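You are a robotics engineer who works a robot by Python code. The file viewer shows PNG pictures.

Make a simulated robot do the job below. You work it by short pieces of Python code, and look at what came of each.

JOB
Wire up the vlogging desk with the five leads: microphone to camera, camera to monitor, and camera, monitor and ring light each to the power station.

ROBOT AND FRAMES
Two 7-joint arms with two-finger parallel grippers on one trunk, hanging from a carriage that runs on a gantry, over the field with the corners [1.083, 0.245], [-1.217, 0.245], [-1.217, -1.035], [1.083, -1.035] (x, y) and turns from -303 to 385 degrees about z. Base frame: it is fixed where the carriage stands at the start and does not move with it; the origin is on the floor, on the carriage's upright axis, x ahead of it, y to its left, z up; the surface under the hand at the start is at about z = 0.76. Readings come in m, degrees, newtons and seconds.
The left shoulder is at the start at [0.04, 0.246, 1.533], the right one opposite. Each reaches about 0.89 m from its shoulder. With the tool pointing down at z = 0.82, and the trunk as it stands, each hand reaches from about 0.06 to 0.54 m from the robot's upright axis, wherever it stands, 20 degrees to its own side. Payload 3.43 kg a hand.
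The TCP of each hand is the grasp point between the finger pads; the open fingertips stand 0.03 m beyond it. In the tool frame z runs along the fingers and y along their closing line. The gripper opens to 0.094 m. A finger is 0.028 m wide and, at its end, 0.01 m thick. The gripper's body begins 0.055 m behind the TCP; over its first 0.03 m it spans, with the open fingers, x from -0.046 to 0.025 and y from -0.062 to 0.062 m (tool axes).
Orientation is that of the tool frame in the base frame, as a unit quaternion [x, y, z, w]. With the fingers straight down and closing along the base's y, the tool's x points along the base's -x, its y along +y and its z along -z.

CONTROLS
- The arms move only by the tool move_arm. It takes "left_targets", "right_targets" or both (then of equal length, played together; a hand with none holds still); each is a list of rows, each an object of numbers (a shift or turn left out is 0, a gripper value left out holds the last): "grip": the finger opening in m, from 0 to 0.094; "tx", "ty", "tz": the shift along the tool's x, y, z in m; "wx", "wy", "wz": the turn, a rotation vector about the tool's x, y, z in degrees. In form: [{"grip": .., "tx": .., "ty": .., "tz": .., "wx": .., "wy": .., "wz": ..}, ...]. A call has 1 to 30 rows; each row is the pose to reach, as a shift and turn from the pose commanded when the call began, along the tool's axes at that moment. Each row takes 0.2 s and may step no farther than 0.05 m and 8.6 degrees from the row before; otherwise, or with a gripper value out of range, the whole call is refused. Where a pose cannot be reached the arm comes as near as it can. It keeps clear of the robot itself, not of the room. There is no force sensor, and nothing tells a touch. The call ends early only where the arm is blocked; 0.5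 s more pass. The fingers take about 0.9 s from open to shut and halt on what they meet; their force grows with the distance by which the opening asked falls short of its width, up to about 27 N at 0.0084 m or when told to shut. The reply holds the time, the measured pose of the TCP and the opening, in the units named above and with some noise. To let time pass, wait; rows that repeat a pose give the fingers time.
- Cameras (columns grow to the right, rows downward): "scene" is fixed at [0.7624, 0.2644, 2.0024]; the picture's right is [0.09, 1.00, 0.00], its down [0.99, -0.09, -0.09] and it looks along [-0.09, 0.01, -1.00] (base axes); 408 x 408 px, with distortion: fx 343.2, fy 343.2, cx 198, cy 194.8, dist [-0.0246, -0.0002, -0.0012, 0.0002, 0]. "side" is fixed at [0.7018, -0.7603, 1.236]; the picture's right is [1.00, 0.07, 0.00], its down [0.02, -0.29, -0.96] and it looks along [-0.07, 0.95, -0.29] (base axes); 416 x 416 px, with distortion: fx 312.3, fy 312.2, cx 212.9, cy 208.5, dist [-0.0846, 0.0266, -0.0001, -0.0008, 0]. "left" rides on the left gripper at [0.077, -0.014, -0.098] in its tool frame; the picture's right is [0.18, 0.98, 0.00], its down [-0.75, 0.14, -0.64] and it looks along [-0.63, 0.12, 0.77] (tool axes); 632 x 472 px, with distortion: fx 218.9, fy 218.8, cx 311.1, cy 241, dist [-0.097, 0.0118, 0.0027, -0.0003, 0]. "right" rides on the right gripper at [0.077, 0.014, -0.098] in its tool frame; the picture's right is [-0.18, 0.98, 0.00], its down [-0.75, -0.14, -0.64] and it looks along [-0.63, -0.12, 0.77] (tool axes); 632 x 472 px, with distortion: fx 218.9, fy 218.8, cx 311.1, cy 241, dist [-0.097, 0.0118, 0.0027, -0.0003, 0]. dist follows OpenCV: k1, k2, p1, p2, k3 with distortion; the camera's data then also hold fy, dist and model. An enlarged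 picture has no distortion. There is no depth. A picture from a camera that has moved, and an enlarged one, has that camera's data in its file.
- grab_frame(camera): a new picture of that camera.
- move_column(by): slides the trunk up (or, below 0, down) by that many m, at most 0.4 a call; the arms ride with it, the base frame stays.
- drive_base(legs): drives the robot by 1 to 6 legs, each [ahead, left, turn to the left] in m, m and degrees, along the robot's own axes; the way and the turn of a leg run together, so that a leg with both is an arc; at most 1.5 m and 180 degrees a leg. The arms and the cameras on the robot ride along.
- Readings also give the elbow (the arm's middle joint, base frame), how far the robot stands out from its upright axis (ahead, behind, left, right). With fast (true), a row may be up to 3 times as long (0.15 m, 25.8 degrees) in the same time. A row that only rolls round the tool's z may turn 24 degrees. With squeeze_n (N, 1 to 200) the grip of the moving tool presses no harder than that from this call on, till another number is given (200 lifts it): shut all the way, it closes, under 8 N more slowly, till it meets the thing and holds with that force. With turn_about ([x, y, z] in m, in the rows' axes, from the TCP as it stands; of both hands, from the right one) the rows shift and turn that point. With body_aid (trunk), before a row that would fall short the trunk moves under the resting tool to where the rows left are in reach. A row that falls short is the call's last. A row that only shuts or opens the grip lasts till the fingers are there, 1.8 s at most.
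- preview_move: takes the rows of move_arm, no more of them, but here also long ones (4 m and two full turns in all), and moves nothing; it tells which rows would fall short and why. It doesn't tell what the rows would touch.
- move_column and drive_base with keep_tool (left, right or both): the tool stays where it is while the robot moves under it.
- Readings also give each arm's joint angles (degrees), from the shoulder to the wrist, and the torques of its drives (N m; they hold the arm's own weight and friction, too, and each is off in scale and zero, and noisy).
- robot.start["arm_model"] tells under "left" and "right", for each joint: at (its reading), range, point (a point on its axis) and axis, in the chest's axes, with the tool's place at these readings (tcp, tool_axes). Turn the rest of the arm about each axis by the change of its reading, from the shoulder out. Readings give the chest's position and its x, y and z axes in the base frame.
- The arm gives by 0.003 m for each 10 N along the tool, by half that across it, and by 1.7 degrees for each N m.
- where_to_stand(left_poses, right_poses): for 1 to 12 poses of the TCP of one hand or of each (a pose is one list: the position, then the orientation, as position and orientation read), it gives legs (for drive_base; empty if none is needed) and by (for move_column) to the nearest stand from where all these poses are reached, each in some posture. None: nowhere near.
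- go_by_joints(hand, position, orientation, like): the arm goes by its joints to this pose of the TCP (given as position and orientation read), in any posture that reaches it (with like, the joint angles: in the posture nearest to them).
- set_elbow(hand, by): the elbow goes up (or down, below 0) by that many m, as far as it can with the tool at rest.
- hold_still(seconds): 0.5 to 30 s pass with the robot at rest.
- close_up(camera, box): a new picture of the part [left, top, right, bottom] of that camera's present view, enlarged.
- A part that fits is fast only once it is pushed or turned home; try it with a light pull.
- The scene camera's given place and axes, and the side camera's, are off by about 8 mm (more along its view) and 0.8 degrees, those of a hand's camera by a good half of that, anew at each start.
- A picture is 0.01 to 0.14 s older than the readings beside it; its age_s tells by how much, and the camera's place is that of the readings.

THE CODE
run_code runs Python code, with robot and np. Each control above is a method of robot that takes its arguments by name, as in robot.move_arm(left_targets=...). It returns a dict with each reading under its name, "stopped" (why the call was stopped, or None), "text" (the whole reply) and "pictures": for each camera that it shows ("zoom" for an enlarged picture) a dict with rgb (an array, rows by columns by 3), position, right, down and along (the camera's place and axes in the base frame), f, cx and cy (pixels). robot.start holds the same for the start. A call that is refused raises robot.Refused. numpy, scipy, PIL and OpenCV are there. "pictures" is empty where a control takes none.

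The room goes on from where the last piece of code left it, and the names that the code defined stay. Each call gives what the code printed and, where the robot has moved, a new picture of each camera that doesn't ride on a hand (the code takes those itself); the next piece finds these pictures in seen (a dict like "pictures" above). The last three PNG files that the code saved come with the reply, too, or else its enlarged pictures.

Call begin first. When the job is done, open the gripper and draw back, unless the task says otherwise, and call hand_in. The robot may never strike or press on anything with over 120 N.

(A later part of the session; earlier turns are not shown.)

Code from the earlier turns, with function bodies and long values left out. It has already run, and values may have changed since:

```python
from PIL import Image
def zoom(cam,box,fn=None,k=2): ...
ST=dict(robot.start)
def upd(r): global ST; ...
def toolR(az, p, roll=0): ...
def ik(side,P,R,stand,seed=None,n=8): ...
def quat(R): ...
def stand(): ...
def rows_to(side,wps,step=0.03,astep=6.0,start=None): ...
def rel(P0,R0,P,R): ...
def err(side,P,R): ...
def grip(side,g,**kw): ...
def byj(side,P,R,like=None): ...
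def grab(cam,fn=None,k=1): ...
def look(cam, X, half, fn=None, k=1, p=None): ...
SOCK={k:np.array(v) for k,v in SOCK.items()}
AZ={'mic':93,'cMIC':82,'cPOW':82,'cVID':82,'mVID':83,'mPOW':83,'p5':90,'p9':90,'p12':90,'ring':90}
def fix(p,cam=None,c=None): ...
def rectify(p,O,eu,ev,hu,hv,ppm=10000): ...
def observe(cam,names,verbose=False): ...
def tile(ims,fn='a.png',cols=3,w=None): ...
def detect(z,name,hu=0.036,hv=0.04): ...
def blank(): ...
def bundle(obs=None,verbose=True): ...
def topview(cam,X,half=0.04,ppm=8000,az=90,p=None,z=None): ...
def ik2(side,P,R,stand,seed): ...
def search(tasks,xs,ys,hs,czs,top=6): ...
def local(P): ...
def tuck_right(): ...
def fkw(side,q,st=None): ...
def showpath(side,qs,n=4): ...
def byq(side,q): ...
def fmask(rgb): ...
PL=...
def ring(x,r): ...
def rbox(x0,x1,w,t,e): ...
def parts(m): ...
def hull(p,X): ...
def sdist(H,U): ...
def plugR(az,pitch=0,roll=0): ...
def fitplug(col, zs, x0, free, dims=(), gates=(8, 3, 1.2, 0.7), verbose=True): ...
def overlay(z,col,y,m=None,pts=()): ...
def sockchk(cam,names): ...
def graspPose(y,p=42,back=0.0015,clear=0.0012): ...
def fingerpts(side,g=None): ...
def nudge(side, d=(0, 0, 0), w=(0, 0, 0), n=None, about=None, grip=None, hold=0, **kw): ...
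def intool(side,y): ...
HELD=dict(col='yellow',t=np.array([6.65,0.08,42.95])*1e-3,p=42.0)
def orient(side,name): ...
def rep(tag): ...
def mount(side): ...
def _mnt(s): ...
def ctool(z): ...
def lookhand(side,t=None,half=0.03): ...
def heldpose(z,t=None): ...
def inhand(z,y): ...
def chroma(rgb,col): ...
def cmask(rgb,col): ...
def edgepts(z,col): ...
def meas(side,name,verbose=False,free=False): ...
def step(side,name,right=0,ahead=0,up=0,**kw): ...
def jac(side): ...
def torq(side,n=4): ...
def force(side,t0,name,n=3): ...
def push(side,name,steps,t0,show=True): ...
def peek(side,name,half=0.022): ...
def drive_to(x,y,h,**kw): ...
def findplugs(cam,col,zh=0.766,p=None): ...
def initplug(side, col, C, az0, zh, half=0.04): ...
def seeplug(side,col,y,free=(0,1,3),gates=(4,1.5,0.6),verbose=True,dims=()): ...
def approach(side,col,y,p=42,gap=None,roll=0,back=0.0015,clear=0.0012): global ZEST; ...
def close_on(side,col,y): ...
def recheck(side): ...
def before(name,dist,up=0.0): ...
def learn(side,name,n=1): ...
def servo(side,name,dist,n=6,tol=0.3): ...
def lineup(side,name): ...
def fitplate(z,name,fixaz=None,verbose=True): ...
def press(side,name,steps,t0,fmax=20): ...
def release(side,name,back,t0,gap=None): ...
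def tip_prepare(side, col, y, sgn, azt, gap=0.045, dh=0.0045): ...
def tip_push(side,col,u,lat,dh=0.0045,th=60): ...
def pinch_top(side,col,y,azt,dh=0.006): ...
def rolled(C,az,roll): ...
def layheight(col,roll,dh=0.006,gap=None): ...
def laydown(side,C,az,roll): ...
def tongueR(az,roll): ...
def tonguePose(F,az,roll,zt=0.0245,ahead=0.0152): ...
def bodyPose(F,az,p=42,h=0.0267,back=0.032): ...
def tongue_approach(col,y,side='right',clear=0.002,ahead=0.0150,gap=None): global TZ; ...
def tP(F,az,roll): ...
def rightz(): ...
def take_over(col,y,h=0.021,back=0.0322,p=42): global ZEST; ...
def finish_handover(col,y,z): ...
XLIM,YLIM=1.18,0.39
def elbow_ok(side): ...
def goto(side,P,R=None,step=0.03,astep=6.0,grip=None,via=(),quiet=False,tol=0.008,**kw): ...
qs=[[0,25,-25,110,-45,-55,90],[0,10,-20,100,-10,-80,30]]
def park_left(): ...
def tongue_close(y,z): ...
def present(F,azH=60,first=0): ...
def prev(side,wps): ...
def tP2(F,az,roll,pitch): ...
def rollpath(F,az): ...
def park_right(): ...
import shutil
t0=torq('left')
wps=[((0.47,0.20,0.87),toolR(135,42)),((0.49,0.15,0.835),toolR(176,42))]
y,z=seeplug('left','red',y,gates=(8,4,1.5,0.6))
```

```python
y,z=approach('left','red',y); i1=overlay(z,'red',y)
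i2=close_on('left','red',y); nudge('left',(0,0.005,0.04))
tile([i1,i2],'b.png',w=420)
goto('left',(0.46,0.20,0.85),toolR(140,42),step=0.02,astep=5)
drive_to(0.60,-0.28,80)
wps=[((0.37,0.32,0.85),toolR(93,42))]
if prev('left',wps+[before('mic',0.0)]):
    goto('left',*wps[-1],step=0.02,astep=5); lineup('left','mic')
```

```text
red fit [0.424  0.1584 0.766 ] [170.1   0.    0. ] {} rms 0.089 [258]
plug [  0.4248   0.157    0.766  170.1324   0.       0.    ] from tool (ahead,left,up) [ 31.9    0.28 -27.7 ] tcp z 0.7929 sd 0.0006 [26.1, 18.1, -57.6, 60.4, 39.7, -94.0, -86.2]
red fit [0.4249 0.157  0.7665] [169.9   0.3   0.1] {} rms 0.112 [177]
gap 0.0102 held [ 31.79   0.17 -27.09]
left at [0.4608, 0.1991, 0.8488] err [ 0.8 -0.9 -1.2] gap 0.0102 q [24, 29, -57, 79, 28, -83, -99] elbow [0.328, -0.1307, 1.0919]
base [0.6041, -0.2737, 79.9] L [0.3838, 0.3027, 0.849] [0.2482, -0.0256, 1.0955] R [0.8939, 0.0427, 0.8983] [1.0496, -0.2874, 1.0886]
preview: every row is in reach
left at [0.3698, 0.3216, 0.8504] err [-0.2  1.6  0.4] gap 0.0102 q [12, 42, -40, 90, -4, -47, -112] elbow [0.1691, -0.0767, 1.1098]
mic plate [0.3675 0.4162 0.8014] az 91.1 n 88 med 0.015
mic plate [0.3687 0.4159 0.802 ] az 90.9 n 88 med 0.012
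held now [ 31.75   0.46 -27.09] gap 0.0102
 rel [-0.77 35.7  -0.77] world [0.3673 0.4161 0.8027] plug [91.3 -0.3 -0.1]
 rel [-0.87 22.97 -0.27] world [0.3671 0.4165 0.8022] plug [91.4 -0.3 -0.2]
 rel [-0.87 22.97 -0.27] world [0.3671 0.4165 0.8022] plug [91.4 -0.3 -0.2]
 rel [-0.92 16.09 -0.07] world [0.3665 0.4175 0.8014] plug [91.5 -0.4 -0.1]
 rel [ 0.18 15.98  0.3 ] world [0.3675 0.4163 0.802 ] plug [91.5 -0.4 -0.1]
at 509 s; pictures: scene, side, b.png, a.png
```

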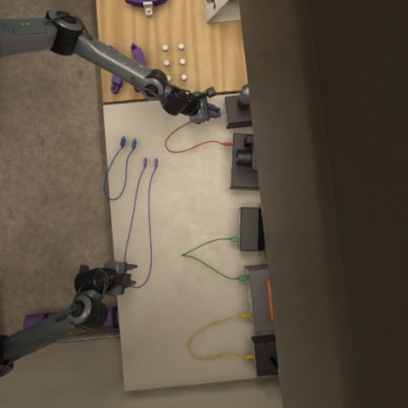

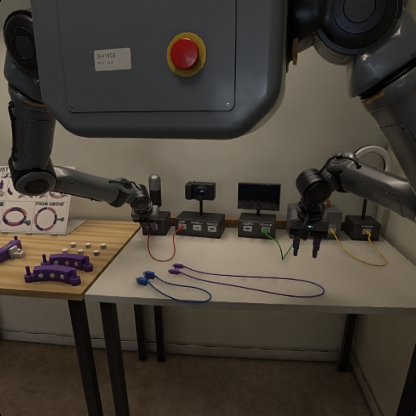

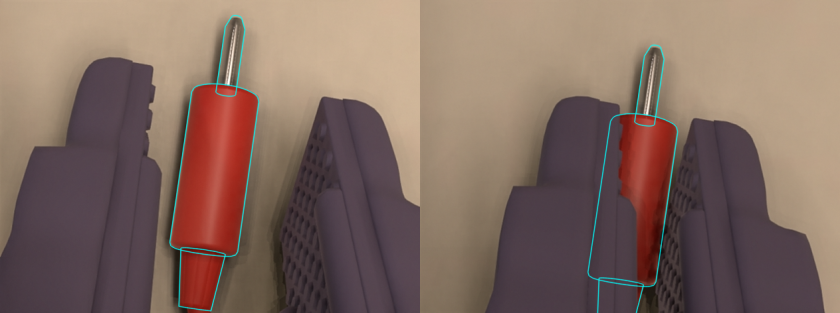

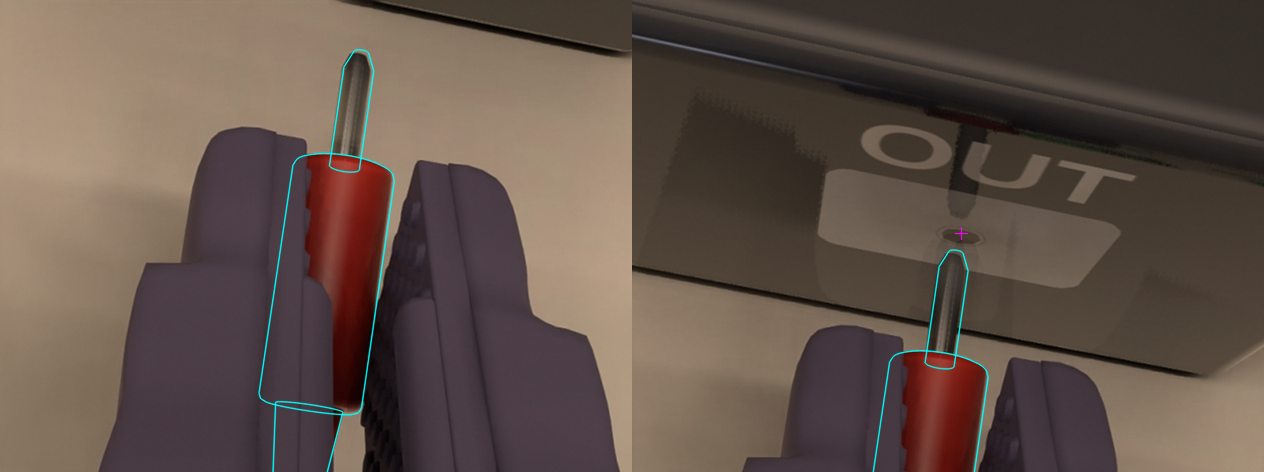

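```python
t0=torq('left'); d,z,x,y=push('left','mic',[3,2.5,3],t0); shutil.copy('a.png','b.png')
if d[1]<10.5 and abs(x[1]-SOCK['mic'][1])<0.002: press('left','mic',[4,3,3,2.5,2],t0,fmax=13)
```

```text
push 3 rel [-0.04 13.34  0.34] socket [0.3667 0.4164 0.8018] F right,ahead,up [-0.   0.5 -0.5]
push 2.5 rel [-0.16 12.47  0.17] socket [0.3672 0.417  0.8034] F right,ahead,up [ 0.4  3.2 -1.2]
push 3 rel [-0.2  12.15  0.52] socket [0.3681 0.4157 0.8024] F right,ahead,up [ 0.2  7.5 -3.2]
at 516 s; pictures: scene, side, a.png, b.png
```

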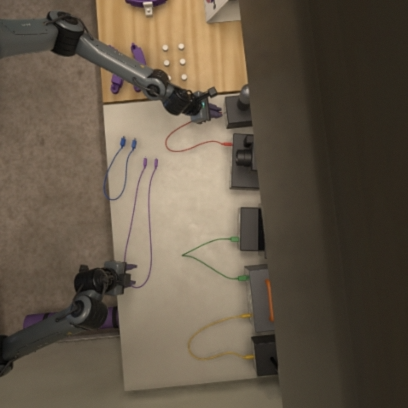

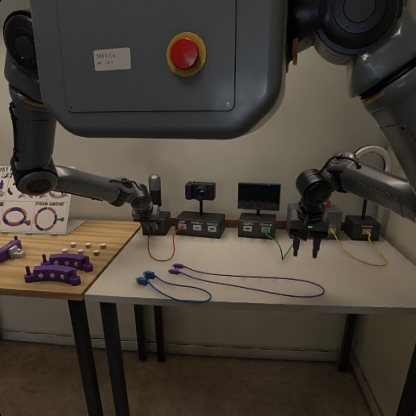

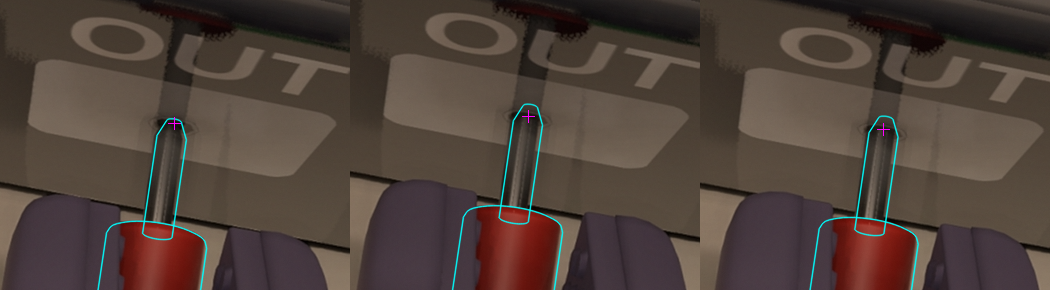

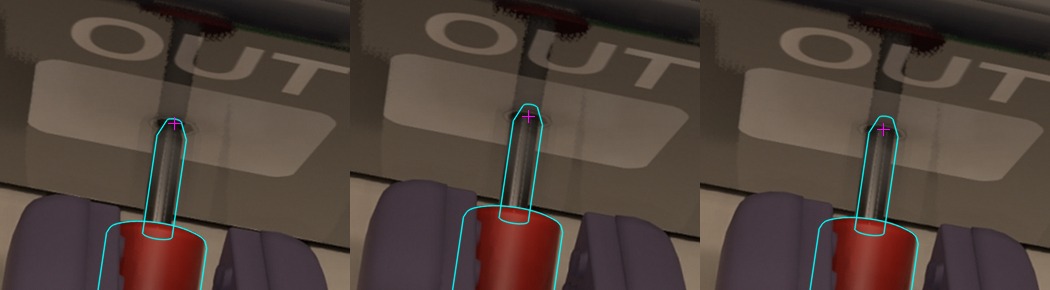

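```python
step('left','mic',0,-7.5,0,n=4); d,z,x,y=meas('left','mic'); print(d.round(2))
for i in range(4):
    e=d-[0,15,-0.5]
    if abs(e[0])<0.3 and abs(e[2])<0.3: break
    step('left','mic',e[0]*0.6,0,e[2]*0.7,hold=3); d,z,x,y=meas('left','mic'); print(d.round(2))
Image.fromarray(overlay(z,'red',y,pts=[x[:3]])[130:380,200:460]).resize((520,500)).save('b.png')
t0=torq('left'); d,z,x,y=push('left','mic',[2,2.5,2.5],t0)
```

```text
[ 0.42 14.96  0.22]
[ 0.3  14.89  0.15]
[ 0.26 14.9   0.25]
[-0.77 15.08 -0.99]
[ 0.29 14.9  -0.66]
push 2 rel [ 0.21 13.43 -0.58] socket [0.3669 0.4156 0.8007] F right,ahead,up [-0.1 -0.4  0.5]
push 2.5 rel [-0.35 11.3  -0.36] socket [0.3667 0.416  0.8029] F right,ahead,up [-1.4  1.2  2.3]
push 2.5 rel [-0.39  9.77 -0.24] socket [0.3672 0.4161 0.8018] F right,ahead,up [-1.4  3.   1.8]
at 528 s; pictures: scene, side, b.png, a.png
```

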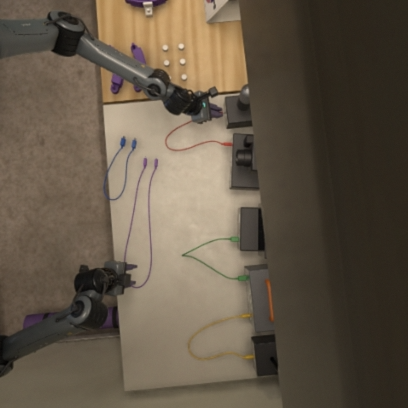

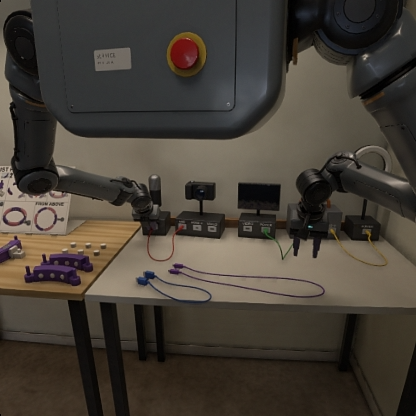

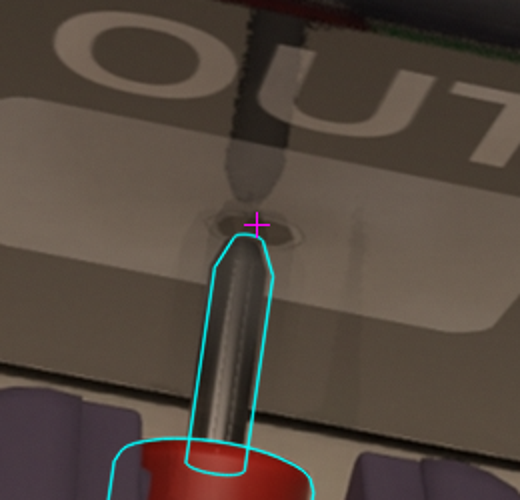

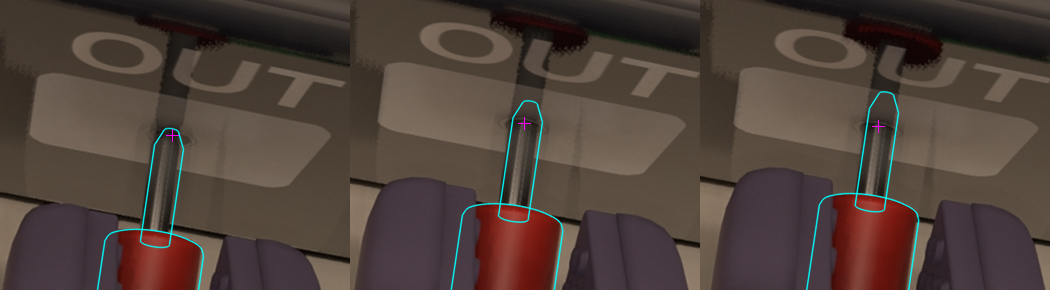

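```python
press('left','mic',[4,3,3,2.5,2],t0,fmax=13)
```

```text
4 F [-1.8  3.7  1. ] rel [ 0.8  6.7 -0. ] [91.3 -0.7 -0.2]
3 F [-1.5  8.  -1. ] rel [0.2 4.4 0.4] [91.2 -0.8 -0.3]
3 F [-1.5  8.2 -0.7] rel [ 0.9  0.8 -1. ] [91.3 -0.8 -0.2]
2.5 F [-2.5  8.7 -1.1] rel [ 0.8 -1.7 -0.9] [91.2 -0.7 -0.3]
2 F [-2.2 10.7 -1. ] rel [ 1.7 -0.5  0.8] [91.1 -1.  -0.1]
at 536 s; pictures: scene, side, a.png
```

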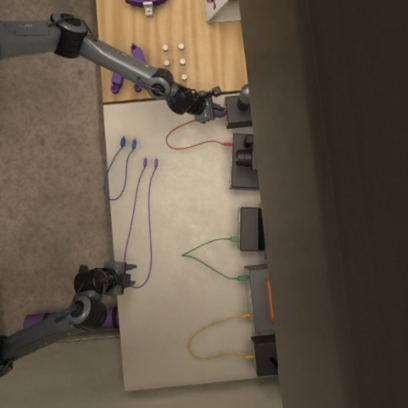

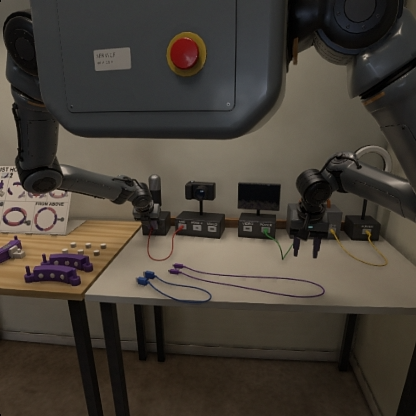

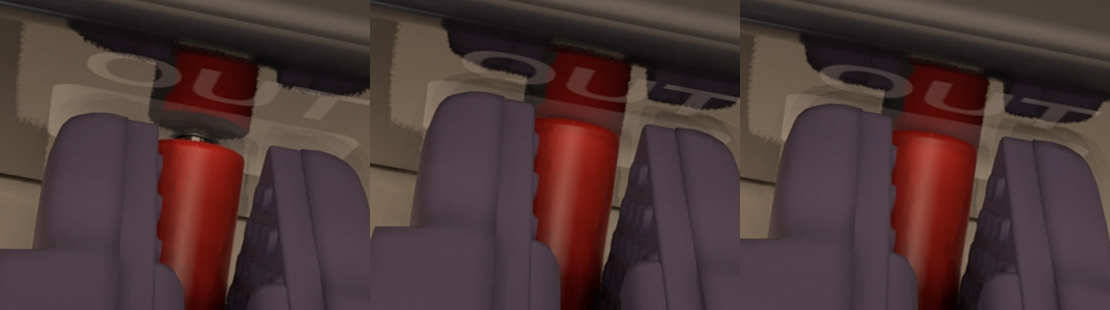

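```python
release('left','mic',6.5,t0)
goto('left',(0.38,0.27,0.94),toolR(90,42),quiet=True)
park_left()
showpath('right',qs,1)
for q in qs: byq('right',q)
drive_to(0.31,-0.30,70)
wps=[((0.56,0.13,0.86),tongueR(110,0)),((0.51,0.14,0.85),tongueR(175,0))]
if prev('right',wps): goto('right',*wps[-1],via=wps[:-1],astep=7,grip=0.06)
y=initplug('right','purple',(0.52,0.147),175,0.767,0.025); y[5]=90; print(y)
y,z=seeplug('right','purple',y,gates=(8,4,1.5,0.6))
y_,m=fitplug('purple',[z],y,[0,1,3],dims=('L','t'),gates=(2,1,0.5))
tile([overlay(z,'purple',y_,m)],'b.png')
```

```text
eased [-2.6  0.5  3.1]
pull [-2.  -4.9  4.6] [ 1.2  0.3 -1.5]
gap 0.0263
left at [0.4999, 0.1104, 0.9524] err [-2.3 -3.7  2.4] gap 0.0263 q [62, 36, -136, 127, 83, -82, -133] elbow [0.2269, 0.0764, 1.2151]
  tcp [0.78 0.12 0.89] wrist [0.83 0.03 1.05] elbow [ 0.99 -0.27  1.05]
  tcp [0.84 0.15 0.86] wrist [0.83 0.09 1.04] elbow [ 0.9  -0.26  1.03]
right at [0.7837, 0.1238, 0.8916] q [0.1, 24.4, -24.6, 110.0, -45.8, -55.7, 90.1] elbow [0.9809, -0.2728, 1.0502]
right at [0.8411, 0.1504, 0.8577] q [0.0, 10.1, -20.2, 100.3, -9.5, -80.3, 29.8] elbow [0.9025, -0.2594, 1.0295]
base [0.3081, -0.303, 70.0] L [0.2785, 0.0975, 0.9516] [0.0063, 0.1151, 1.2155] R [0.6183, 0.0761, 0.8575] [0.6104, -0.3396, 1.0304]
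preview: every row is in reach
right at [0.5093, 0.1391, 0.8506] err [-0.7 -0.9  0.6] gap 0.0601 q [21, -7, -15, 68, -55, -92, -33] elbow [0.5527, -0.1893, 1.062]
[  0.5094   0.1515   0.767  171.142    0.      90.    ]
purple fit [0.5077 0.1511 0.767 ] [171.2   0.   90. ] {} rms 0.183 [203]
purple fit [0.5078 0.1515 0.767 ] [170.9   0.   90. ] {'L': np.float64(27.34), 't': np.float64(9.4)} rms 0.129 [213]
at 557 s; pictures: scene, side, a.png, b.png
```

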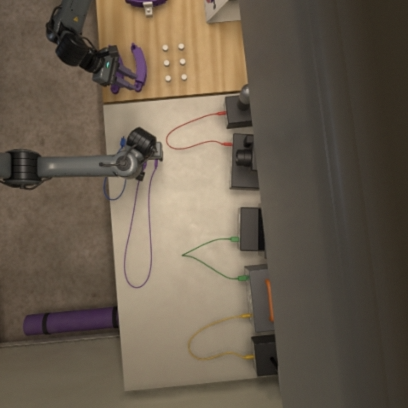

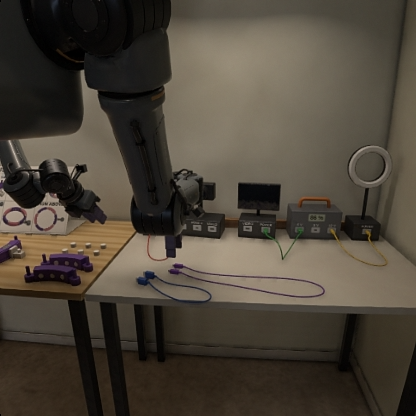

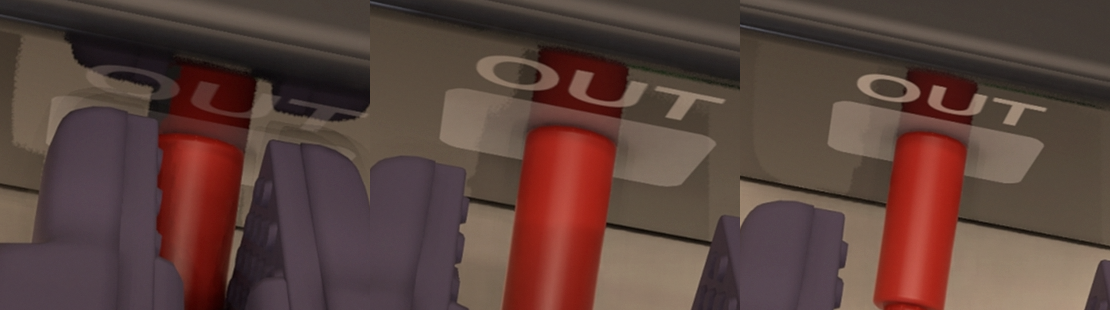

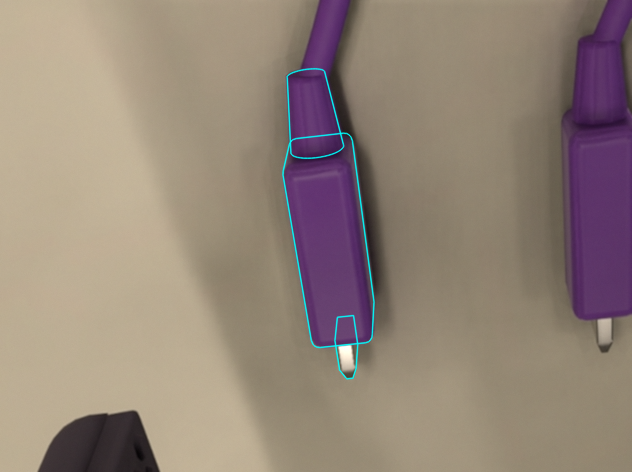

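```python
PL['purple'].update(t=0.0095,L=0.027,rb=0.0039,rb2=0.0028,e=0.0012)
zp0=z
goto('right',(0.53,0.07,0.83),tongueR(100,0),astep=7,quiet=True)
zp1=look('right',y[:3]+[0.012,0,0],0.03)
yy,m=fitplug('purple',[zp1],y,[0,1,3],dims=('L','w'),gates=(4,2,1,0.5))
zs_=look('side',y[:3]+[0.012,0,0],0.03); ys,ms=fitplug('purple',[zs_],y,[0,2],dims=('L','w'),gates=(8,4,2,1))
tile([overlay(zp1,'purple',yy,m),overlay(zs_,'purple',ys,ms)])
```

```text
purple fit [0.5062 0.1527 0.767 ] [171.   0.  90.] {'L': np.float64(27.53), 'w': np.float64(13.18)} rms 0.065 [251]
purple fit [0.5058 0.1511 0.7664] [171.2   0.   90. ] {'L': np.float64(27.05), 'w': np.float64(13.49)} rms 0.111 [82]
at 560 s; pictures: scene, side, a.png
```

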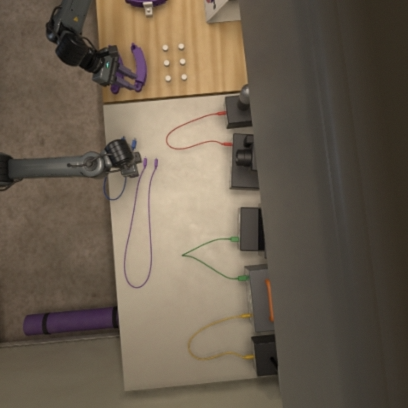

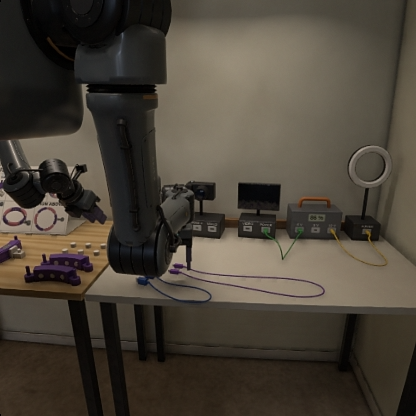

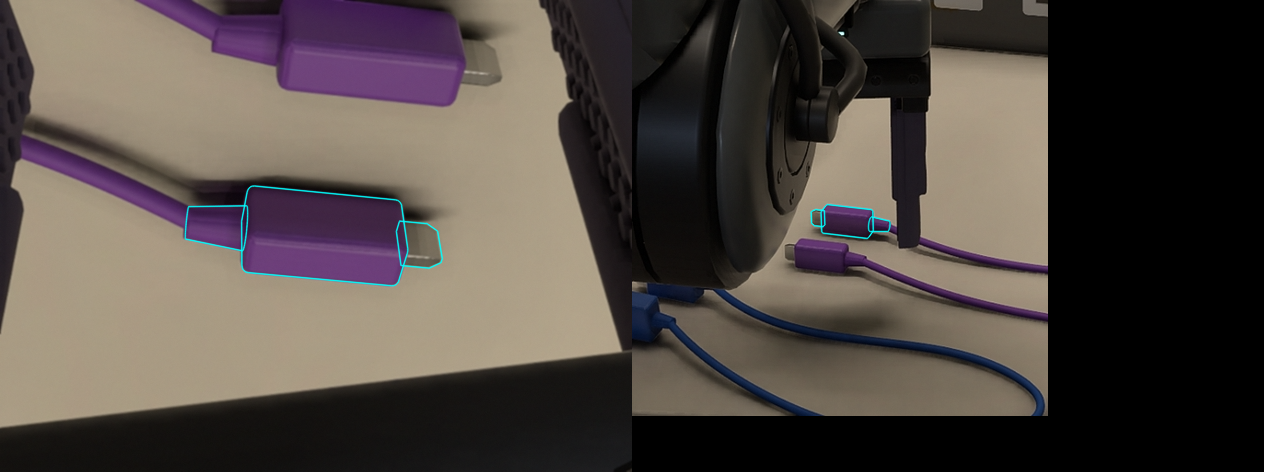

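```python
PL['purple'].update(w=0.0134,L=0.0273); y[2]=0.7667
y,z=tongue_approach('purple',y,clear=0.0015,ahead=0.0147); shutil.copy('a.png','b.png')
tongue_close(y,z)
y[2]+=0.05; y2,z2=seeplug('right','purple',y,free=(0,1,3,4)); print(ST['right_finger_gap']); tile([overlay(z2,'purple',y2),look('side',y[:3],0.03)['rgb']])
```

```text
purple fit [0.5076 0.1507 0.7667] [170.5   0.   90. ] {} rms 0.173 [342]
off target (ahead,left,up) mm [ 0.6 -0.1 -1.1] [27.3, -4.7, -28.9, 53.9, -43.1, -76.4, -30.3]
tongue gap 0.0016
purple fit [0.5053 0.1523 0.8167] [171.8  18.   90. ] {} rms 0.093 [277]
0.0012
at 568 s; pictures: scene, side, b.png, a.png
```

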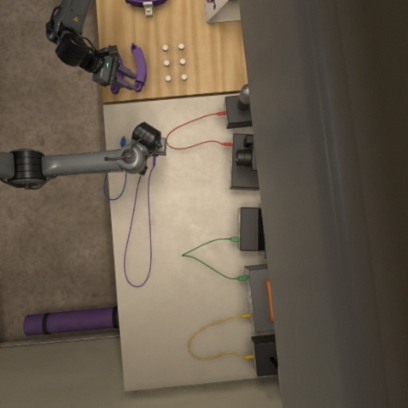

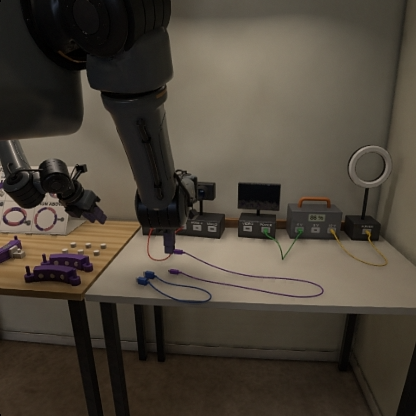

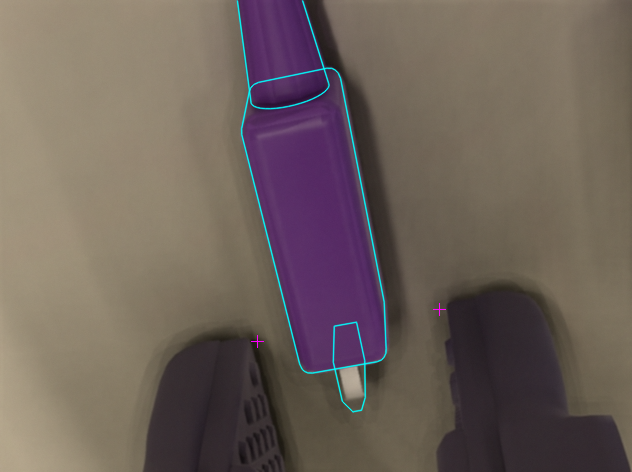

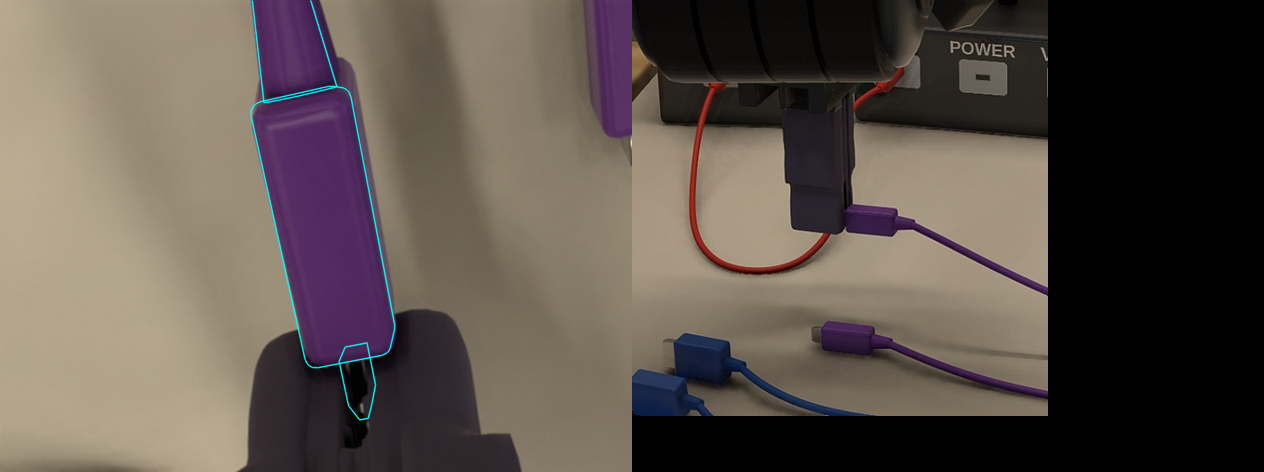

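```python
goto('right',*tP((0.53,0.16,0.83),120,0),step=0.02,astep=5)
drive_to(0.50,-0.21,70)
F=np.array([0.64,0.19,0.865]); wps=rollpath(F,60)
if prev('right',wps):
    goto('right',*wps[-1],via=wps[:-1],astep=6,step=0.02); yl,zl,zr=present(F,first=3)
```

```text
right at [0.5228, 0.1734, 0.8561] err [0.1 0.7 1.3] gap 0.0012 q [23, -8, -17, 66, -27, -91, -2] elbow [0.5547, -0.1817, 1.0709]
base [0.5033, -0.2072, 69.8] L [0.4718, 0.1898, 0.953] [0.1968, 0.2057, 1.2168] R [0.7164, 0.2637, 0.8558] [0.7481, -0.0887, 1.0715]
preview: every row is in reach
right at [0.6686, 0.1926, 0.8641] err [-0.2  2.3 -0.9] gap 0.0012 q [16, 10, -17, 47, -74, 23, 67] elbow [0.8362, -0.1546, 1.0533]
left at [0.6168, 0.1502, 0.9352] err [ 0.3  0.9 -1.5] gap 0.0401 q [42, 26, -106, 115, 52, -79, -135] elbow [0.2349, 0.1509, 1.1236]
purple fit [0.6404 0.1923 0.8644] [61.4  0.   0. ] {} rms 0.109 [252]
purple fit [0.6421 0.1859 0.8646] [61.4  0.3  0. ] {} rms 0.137 [328]
z [0.8642 0.8642] right gap 0.0012
at 582 s; pictures: scene, side, a.png
```

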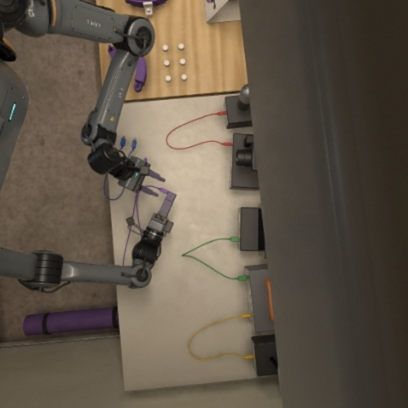

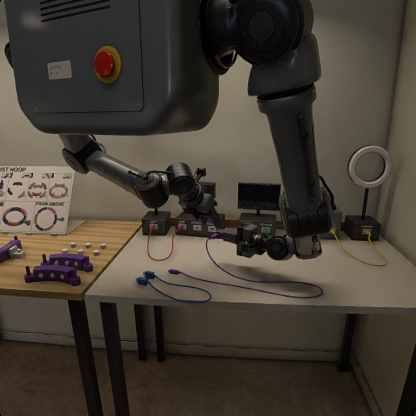

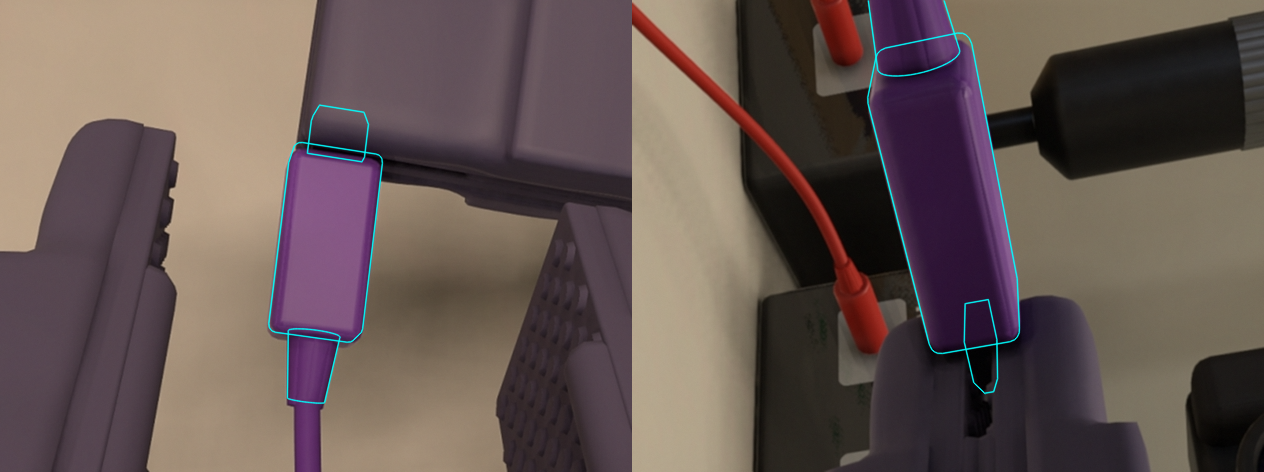

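```python
PL['purple'].update(L=0.0268,w=0.0135)
y,z,zr=take_over('purple',yl,back=0.0328)
```

```text
purple fit [0.6401 0.1918 0.8644] [61.3  0.   0. ] {} rms 0.121 [257]
from tool (ahead,left,up) [ 33.6    0.14 -20.63] tcp z 0.8855 sd 0.0006 az diff -0.0
at 585 s; pictures: scene, side, a.png
```

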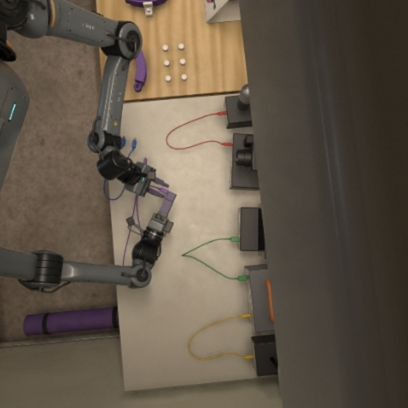

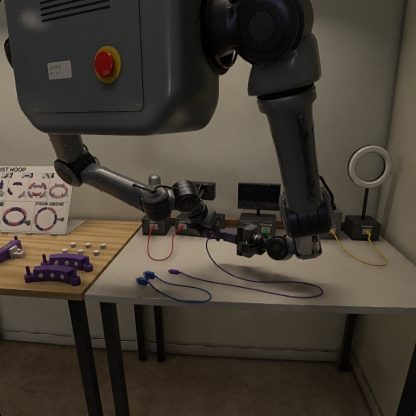

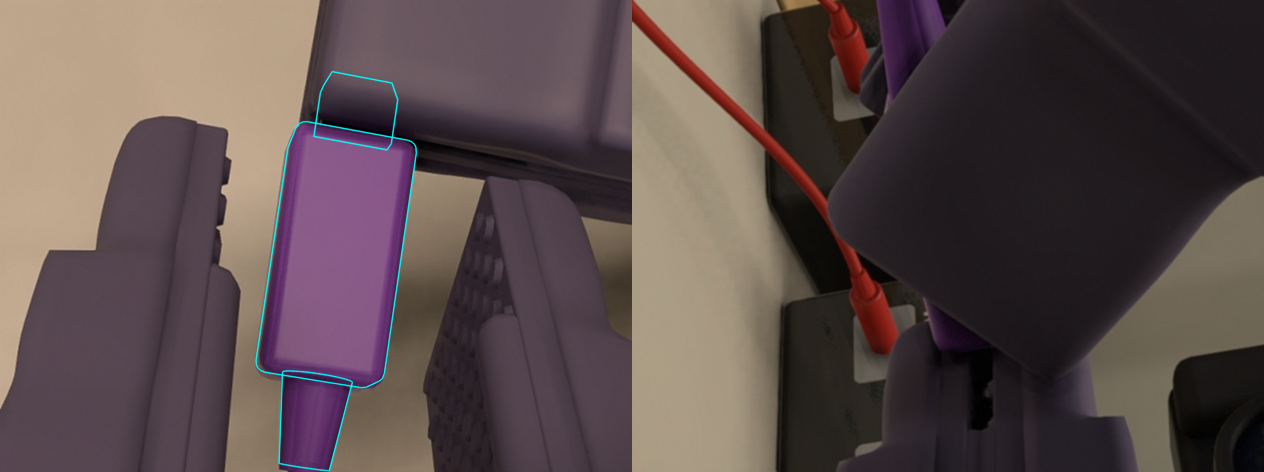

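```python
y2,z,zr=finish_handover('purple',y,z)
print(ST['right_joint angles'],ST['right_elbow'],ST['left_position'])
QT=[[-12,18,-12,98,-55,-35,75],[-24,14,-12,120,-22,-72,42],[-30,10,-15,132,10,-98,5]]
showpath('right',QT,2)
```

```text
left gap 0.0131
right gap 0.0205
purple fit [0.6395 0.1901 0.8645] [61.4 -0.3  0. ] {} rms 0.073 [138]
held [ 33.53   0.25 -20.81] 0.0131
[17.4, 23.0, -30.1, 52.8, -69.1, 39.3, 74.1] [0.8989, -0.1841, 1.0699] [0.6249, 0.1603, 0.886]
  tcp [0.69 0.12 0.81] wrist [0.84 0.04 0.89] elbow [ 0.86 -0.25  1.05]
  tcp [0.72 0.08 0.8 ] wrist [ 0.81 -0.    0.95] elbow [ 0.83 -0.33  1.04]
  tcp [0.75 0.07 0.82] wrist [ 0.79 -0.01  0.99] elbow [ 0.81 -0.35  1.04]
  tcp [0.78 0.04 0.86] wrist [ 0.77 -0.02  1.04] elbow [ 0.78 -0.38  1.05]
  tcp [0.79 0.01 0.88] wrist [ 0.77 -0.03  1.07] elbow [ 0.76 -0.39  1.05]
  tcp [ 0.77 -0.04  0.91] wrist [ 0.77 -0.05  1.09] elbow [ 0.75 -0.41  1.06]
at 589 s; pictures: scene, side, a.png
```

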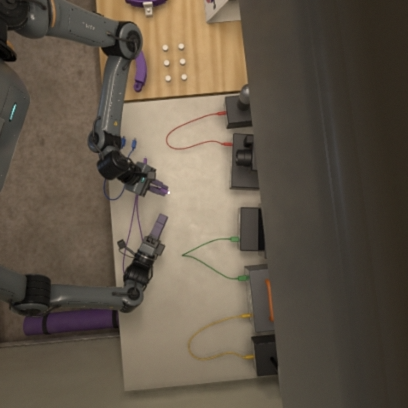

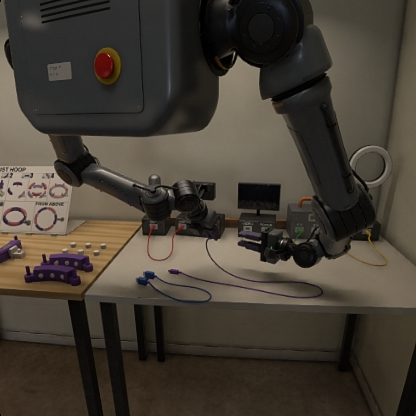

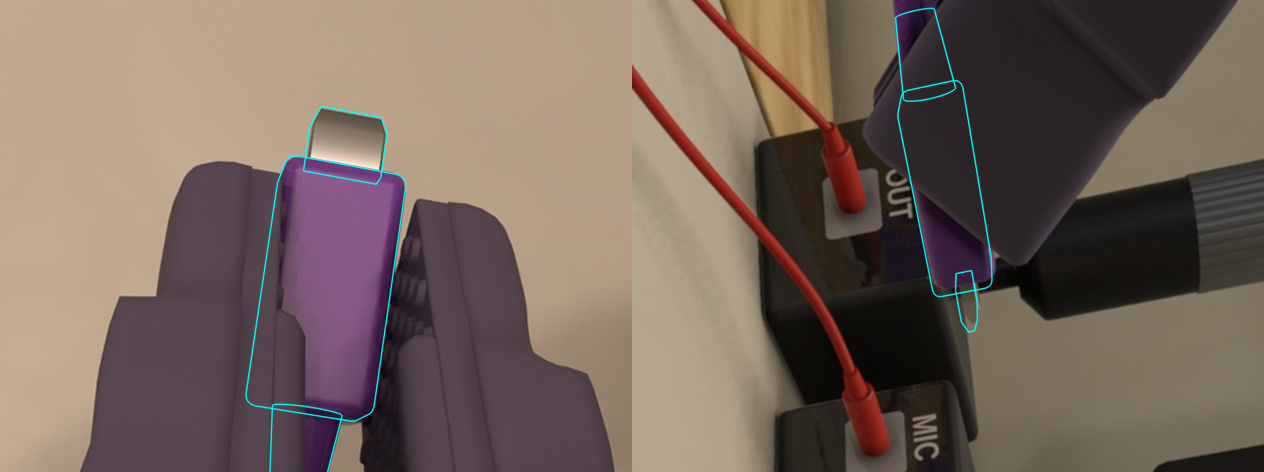

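```python
HELD['t'][1]=-0.0001
park_right()
QT=[[-10,25,-20,122,-40,-72,70],[-30,10,-15,132,10,-98,5]]
def safe_q(side,qs,zmin=0.85):
    q0=np.array(ST[side+'_joint angles'])
    for q in qs:
        for s in np.linspace(0,1,5):
            p,R,pts=fkw(side,q0+(np.array(q)-q0)*s)
            if p[2]<zmin or pts[3][0]>XLIM or p[1]>0.33: raise RuntimeError('unsafe %s %s'%(p,pts[3]))
        q0=np.array(q)
    for q in qs: byq(side,q)
safe_q('right',QT)
```

```text
preview: every row is in reach
right at [0.8444, 0.0555, 0.8983] err [-0.3  0.1 -0. ] gap 0.0402 q [0, 35, -20, 118, -76, -65, 109] elbow [0.931, -0.2982, 1.084]
right at [0.7807, 0.094, 0.9114] q [-9.8, 25.1, -20.5, 121.7, -38.9, -71.9, 68.9] elbow [0.8657, -0.3259, 1.0535]
right at [0.7711, -0.0387, 0.9049] q [-29.8, 10.2, -15.3, 131.8, 9.1, -98.0, 5.9] elbow [0.7461, -0.4067, 1.0586]
at 597 s; pictures: scene, side
```

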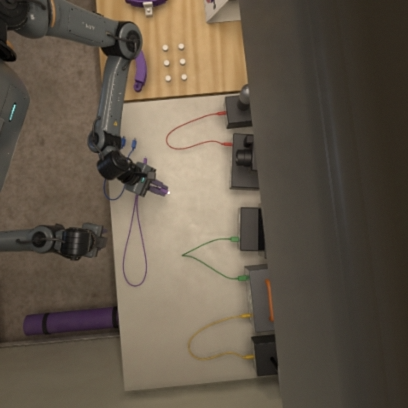

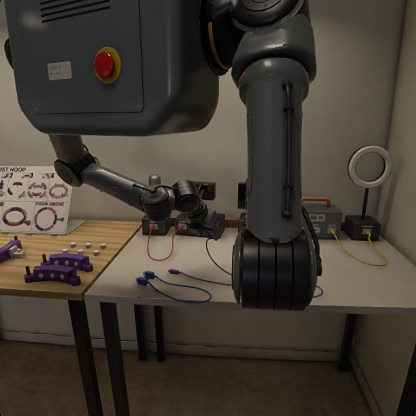

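```python
goto('left',(0.66,0.15,0.91),toolR(80,42),step=0.02,astep=5)
drive_to(0.84,-0.16,70)
goto('left',(1.017,0.30,0.87),toolR(90,42),step=0.02,astep=5)
AZ['p9']=90.1; SOCK['p9'][:2]=[1.017,0.430]
zoom('side',[165,180,365,330],'b.png',2)
lineup('left','p9')
```

```text
left at [0.6592, 0.1501, 0.9104] err [-0.8  0.1  0.4] gap 0.0131 q [49, 8, -116, 97, 65, -96, -122] elbow [0.3493, 0.1555, 1.1323]
base [0.8403, -0.1591, 69.8] L [0.9933, 0.1963, 0.9104] [0.683, 0.2018, 1.1313] R [1.1057, 0.0068, 0.9045] [1.0802, -0.3607, 1.0595]
left at [1.0173, 0.2987, 0.8691] err [ 0.3 -1.3 -0.9] gap 0.0131 q [32, 4, -84, 74, 51, -79, -129] elbow [0.689, 0.1326, 1.0795]
p9 plate [1.0184 0.4296 0.8021] az 90.1 n 88 med 0.007
p9 plate [1.0177 0.4297 0.8015] az 90.0 n 88 med 0.007
held now [ 33.55   0.35 -20.81] gap 0.0131
 rel [ 0.03 36.07  1.25] world [1.0177 0.4297 0.8016] plug [90.3 -0.4  0.2]
 rel [-0.21 15.71  0.62] world [1.0183 0.4293 0.8024] plug [90.4 -0.4  0.2]
 rel [-0.21 15.7   0.63] world [1.0183 0.4293 0.8024] plug [90.4 -0.4  0.2]
 rel [0.26 9.71 0.56] world [1.0173 0.4294 0.8012] plug [90.5 -0.3  0.3]
 rel [ 0.31  9.78 -0.28] world [1.0161 0.4307 0.8016] plug [90.5 -0.5  0.2]
 rel [-0.74  8.82 -0.3 ] world [1.0169 0.4299 0.802 ] plug [90.5 -0.3  0.1]
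 rel [-0.55  9.85 -0.1 ] world [1.0172 0.43   0.8021] plug [90.4 -0.3  0.2]
 rel [0.46 9.75 0.  ] world [1.018  0.4292 0.8017] plug [90.4 -0.3  0.1]
at 611 s; pictures: scene, side, b.png, a.png
```

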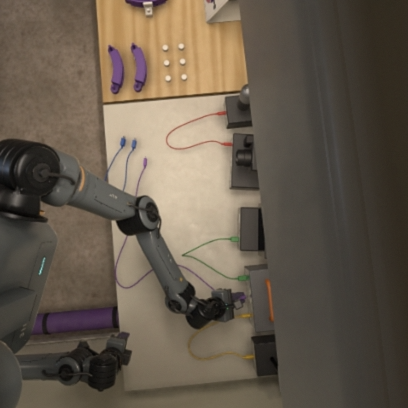

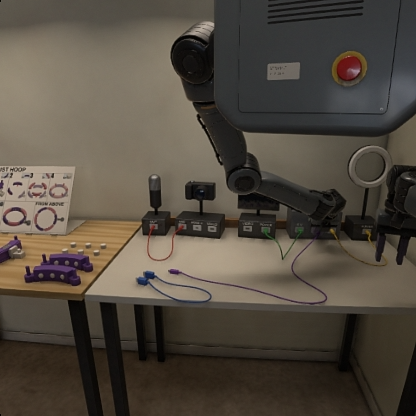

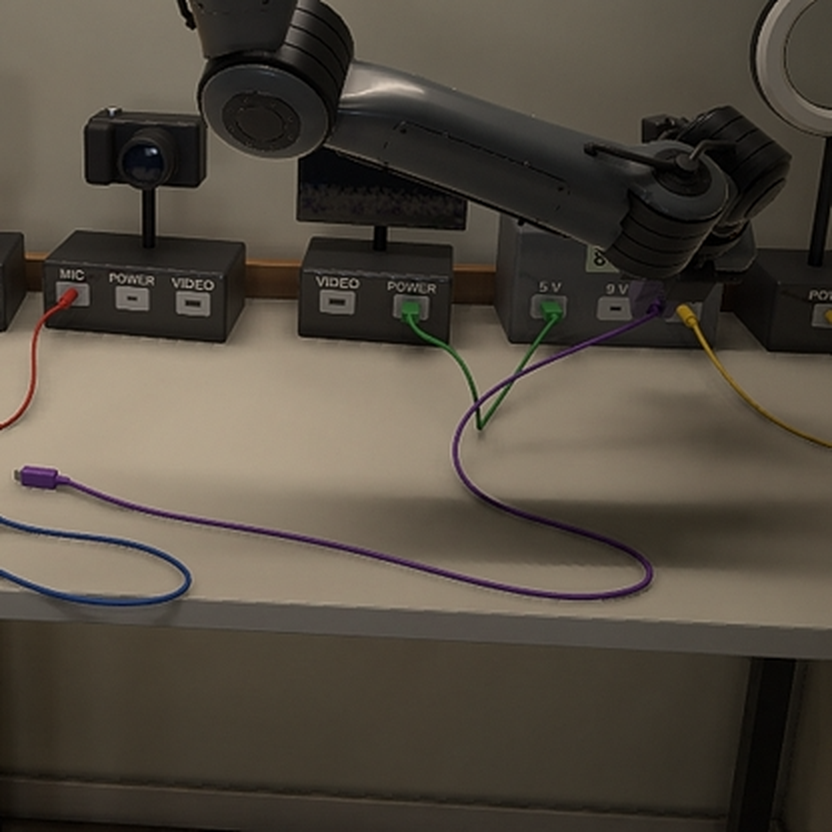

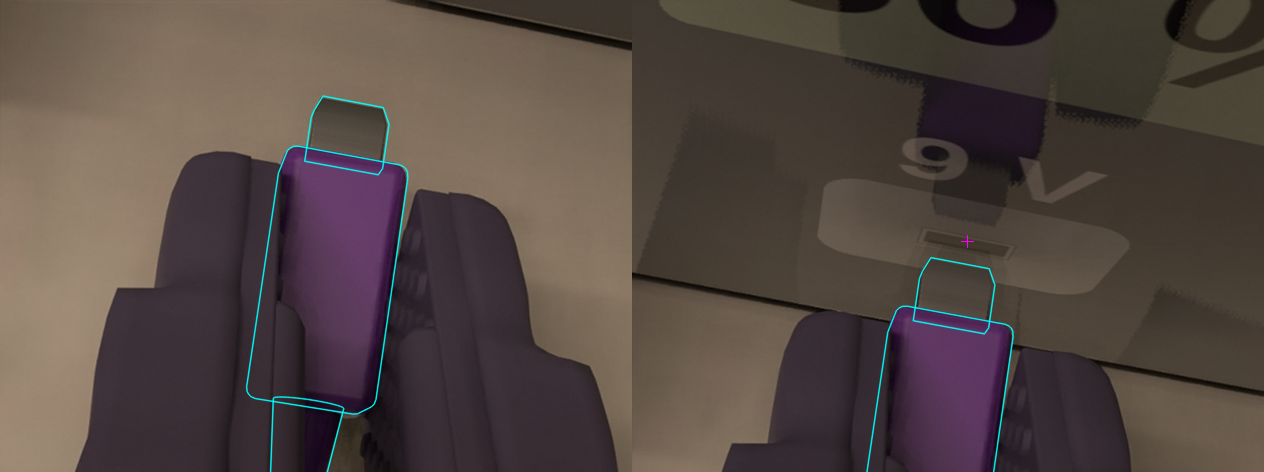

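```python
def creep(side,name,dist,zoff=-0.2):
    d=meas(side,name)[0]; step(side,name,d[0]*0.5,d[1]-dist,(d[2]-zoff)*0.5,hold=2); d=meas(side,name)[0]; print('creep',d.round(2)); return d
creep('left','p9',8.0)
t0=torq('left'); d,z,x,y=push('left','p9',[2,2,2],t0)
```

```text
creep [ 0.3   7.76 -0.01]
push 2 rel [-0.12  6.83  0.08] socket [1.0172 0.429  0.8011] F right,ahead,up [ 0.3  1.1 -1. ]
push 2 rel [-0.44  6.21 -0.19] socket [1.0167 0.4294 0.8023] F right,ahead,up [-0.3  3.  -1.1]
push 2 rel [-0.5   5.71 -0.2 ] socket [1.0172 0.4293 0.8024] F right,ahead,up [ 0.3  4.8 -1.9]
at 619 s; pictures: scene, side, a.png
```

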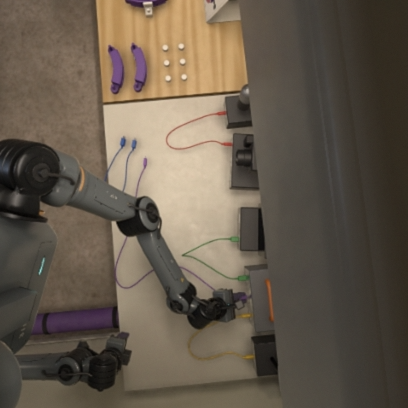

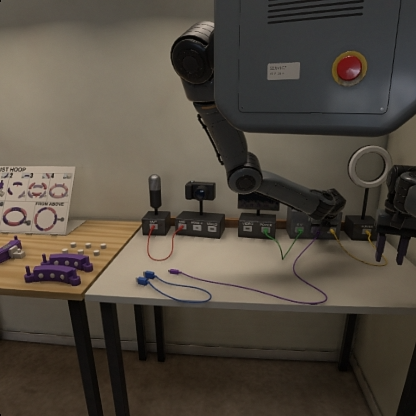

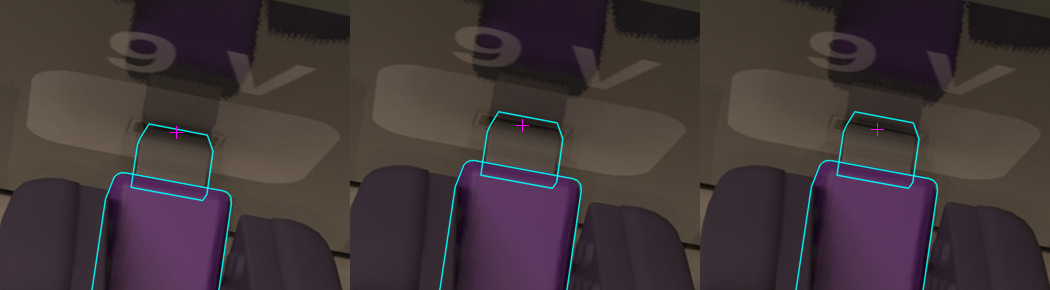

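```python
step('left','p9',-0.3,0,0); d,z,x,y=push('left','p9',[2,2,2],t0)
```

```text
push 2 rel [-0.56  4.77 -0.11] socket [1.0171 0.4301 0.8022] F right,ahead,up [ 1.2  6.8 -2.3]
p9 plate [1.0179 0.4309 0.7992] az 90.1 n 31 med 0.015
push 2 rel [-0.29  3.83 -2.98] socket [1.0179 0.4309 0.7992] F right,ahead,up [ 0.9  9.  -2.7]
push 2 rel [-0.28  0.78 -0.1 ] socket [1.0183 0.4298 0.8017] F right,ahead,up [ 1.8  7.9 -3.1]
at 624 s; pictures: scene, side, a.png
```

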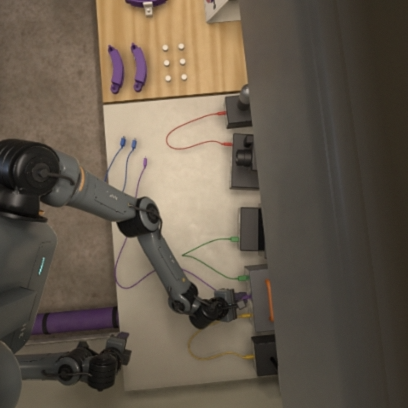

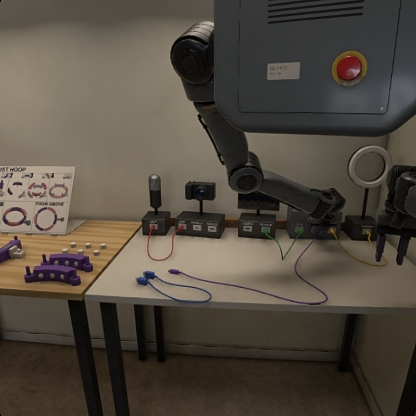

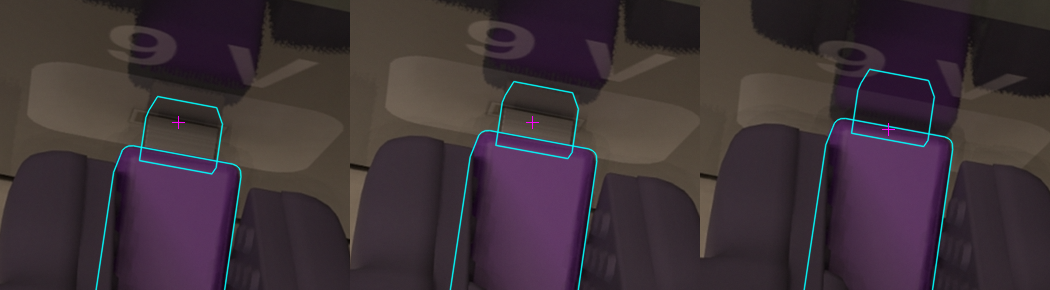

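```python
press('left','p9',[2,1.5],t0,fmax=14); shutil.copy('a.png','b.png')
release('left','p9',7.5,t0)
```

```text
2 F [ 1.1  9.7 -3.3] rel [ 0.7  0.3 -0.4] [90.3 -0.5  0.1]
1.5 F [ 1.8 11.8 -4.2] rel [ 1.1  0.1 -1. ] [90.2 -0.3  0.2]
eased [-2.3 -0.1  0.3]
pull [-2.5 -5.2  1.4] [ 1.6  0.1 -0.1]
gap 0.0278
at 635 s; pictures: scene, side, b.png, a.png
```

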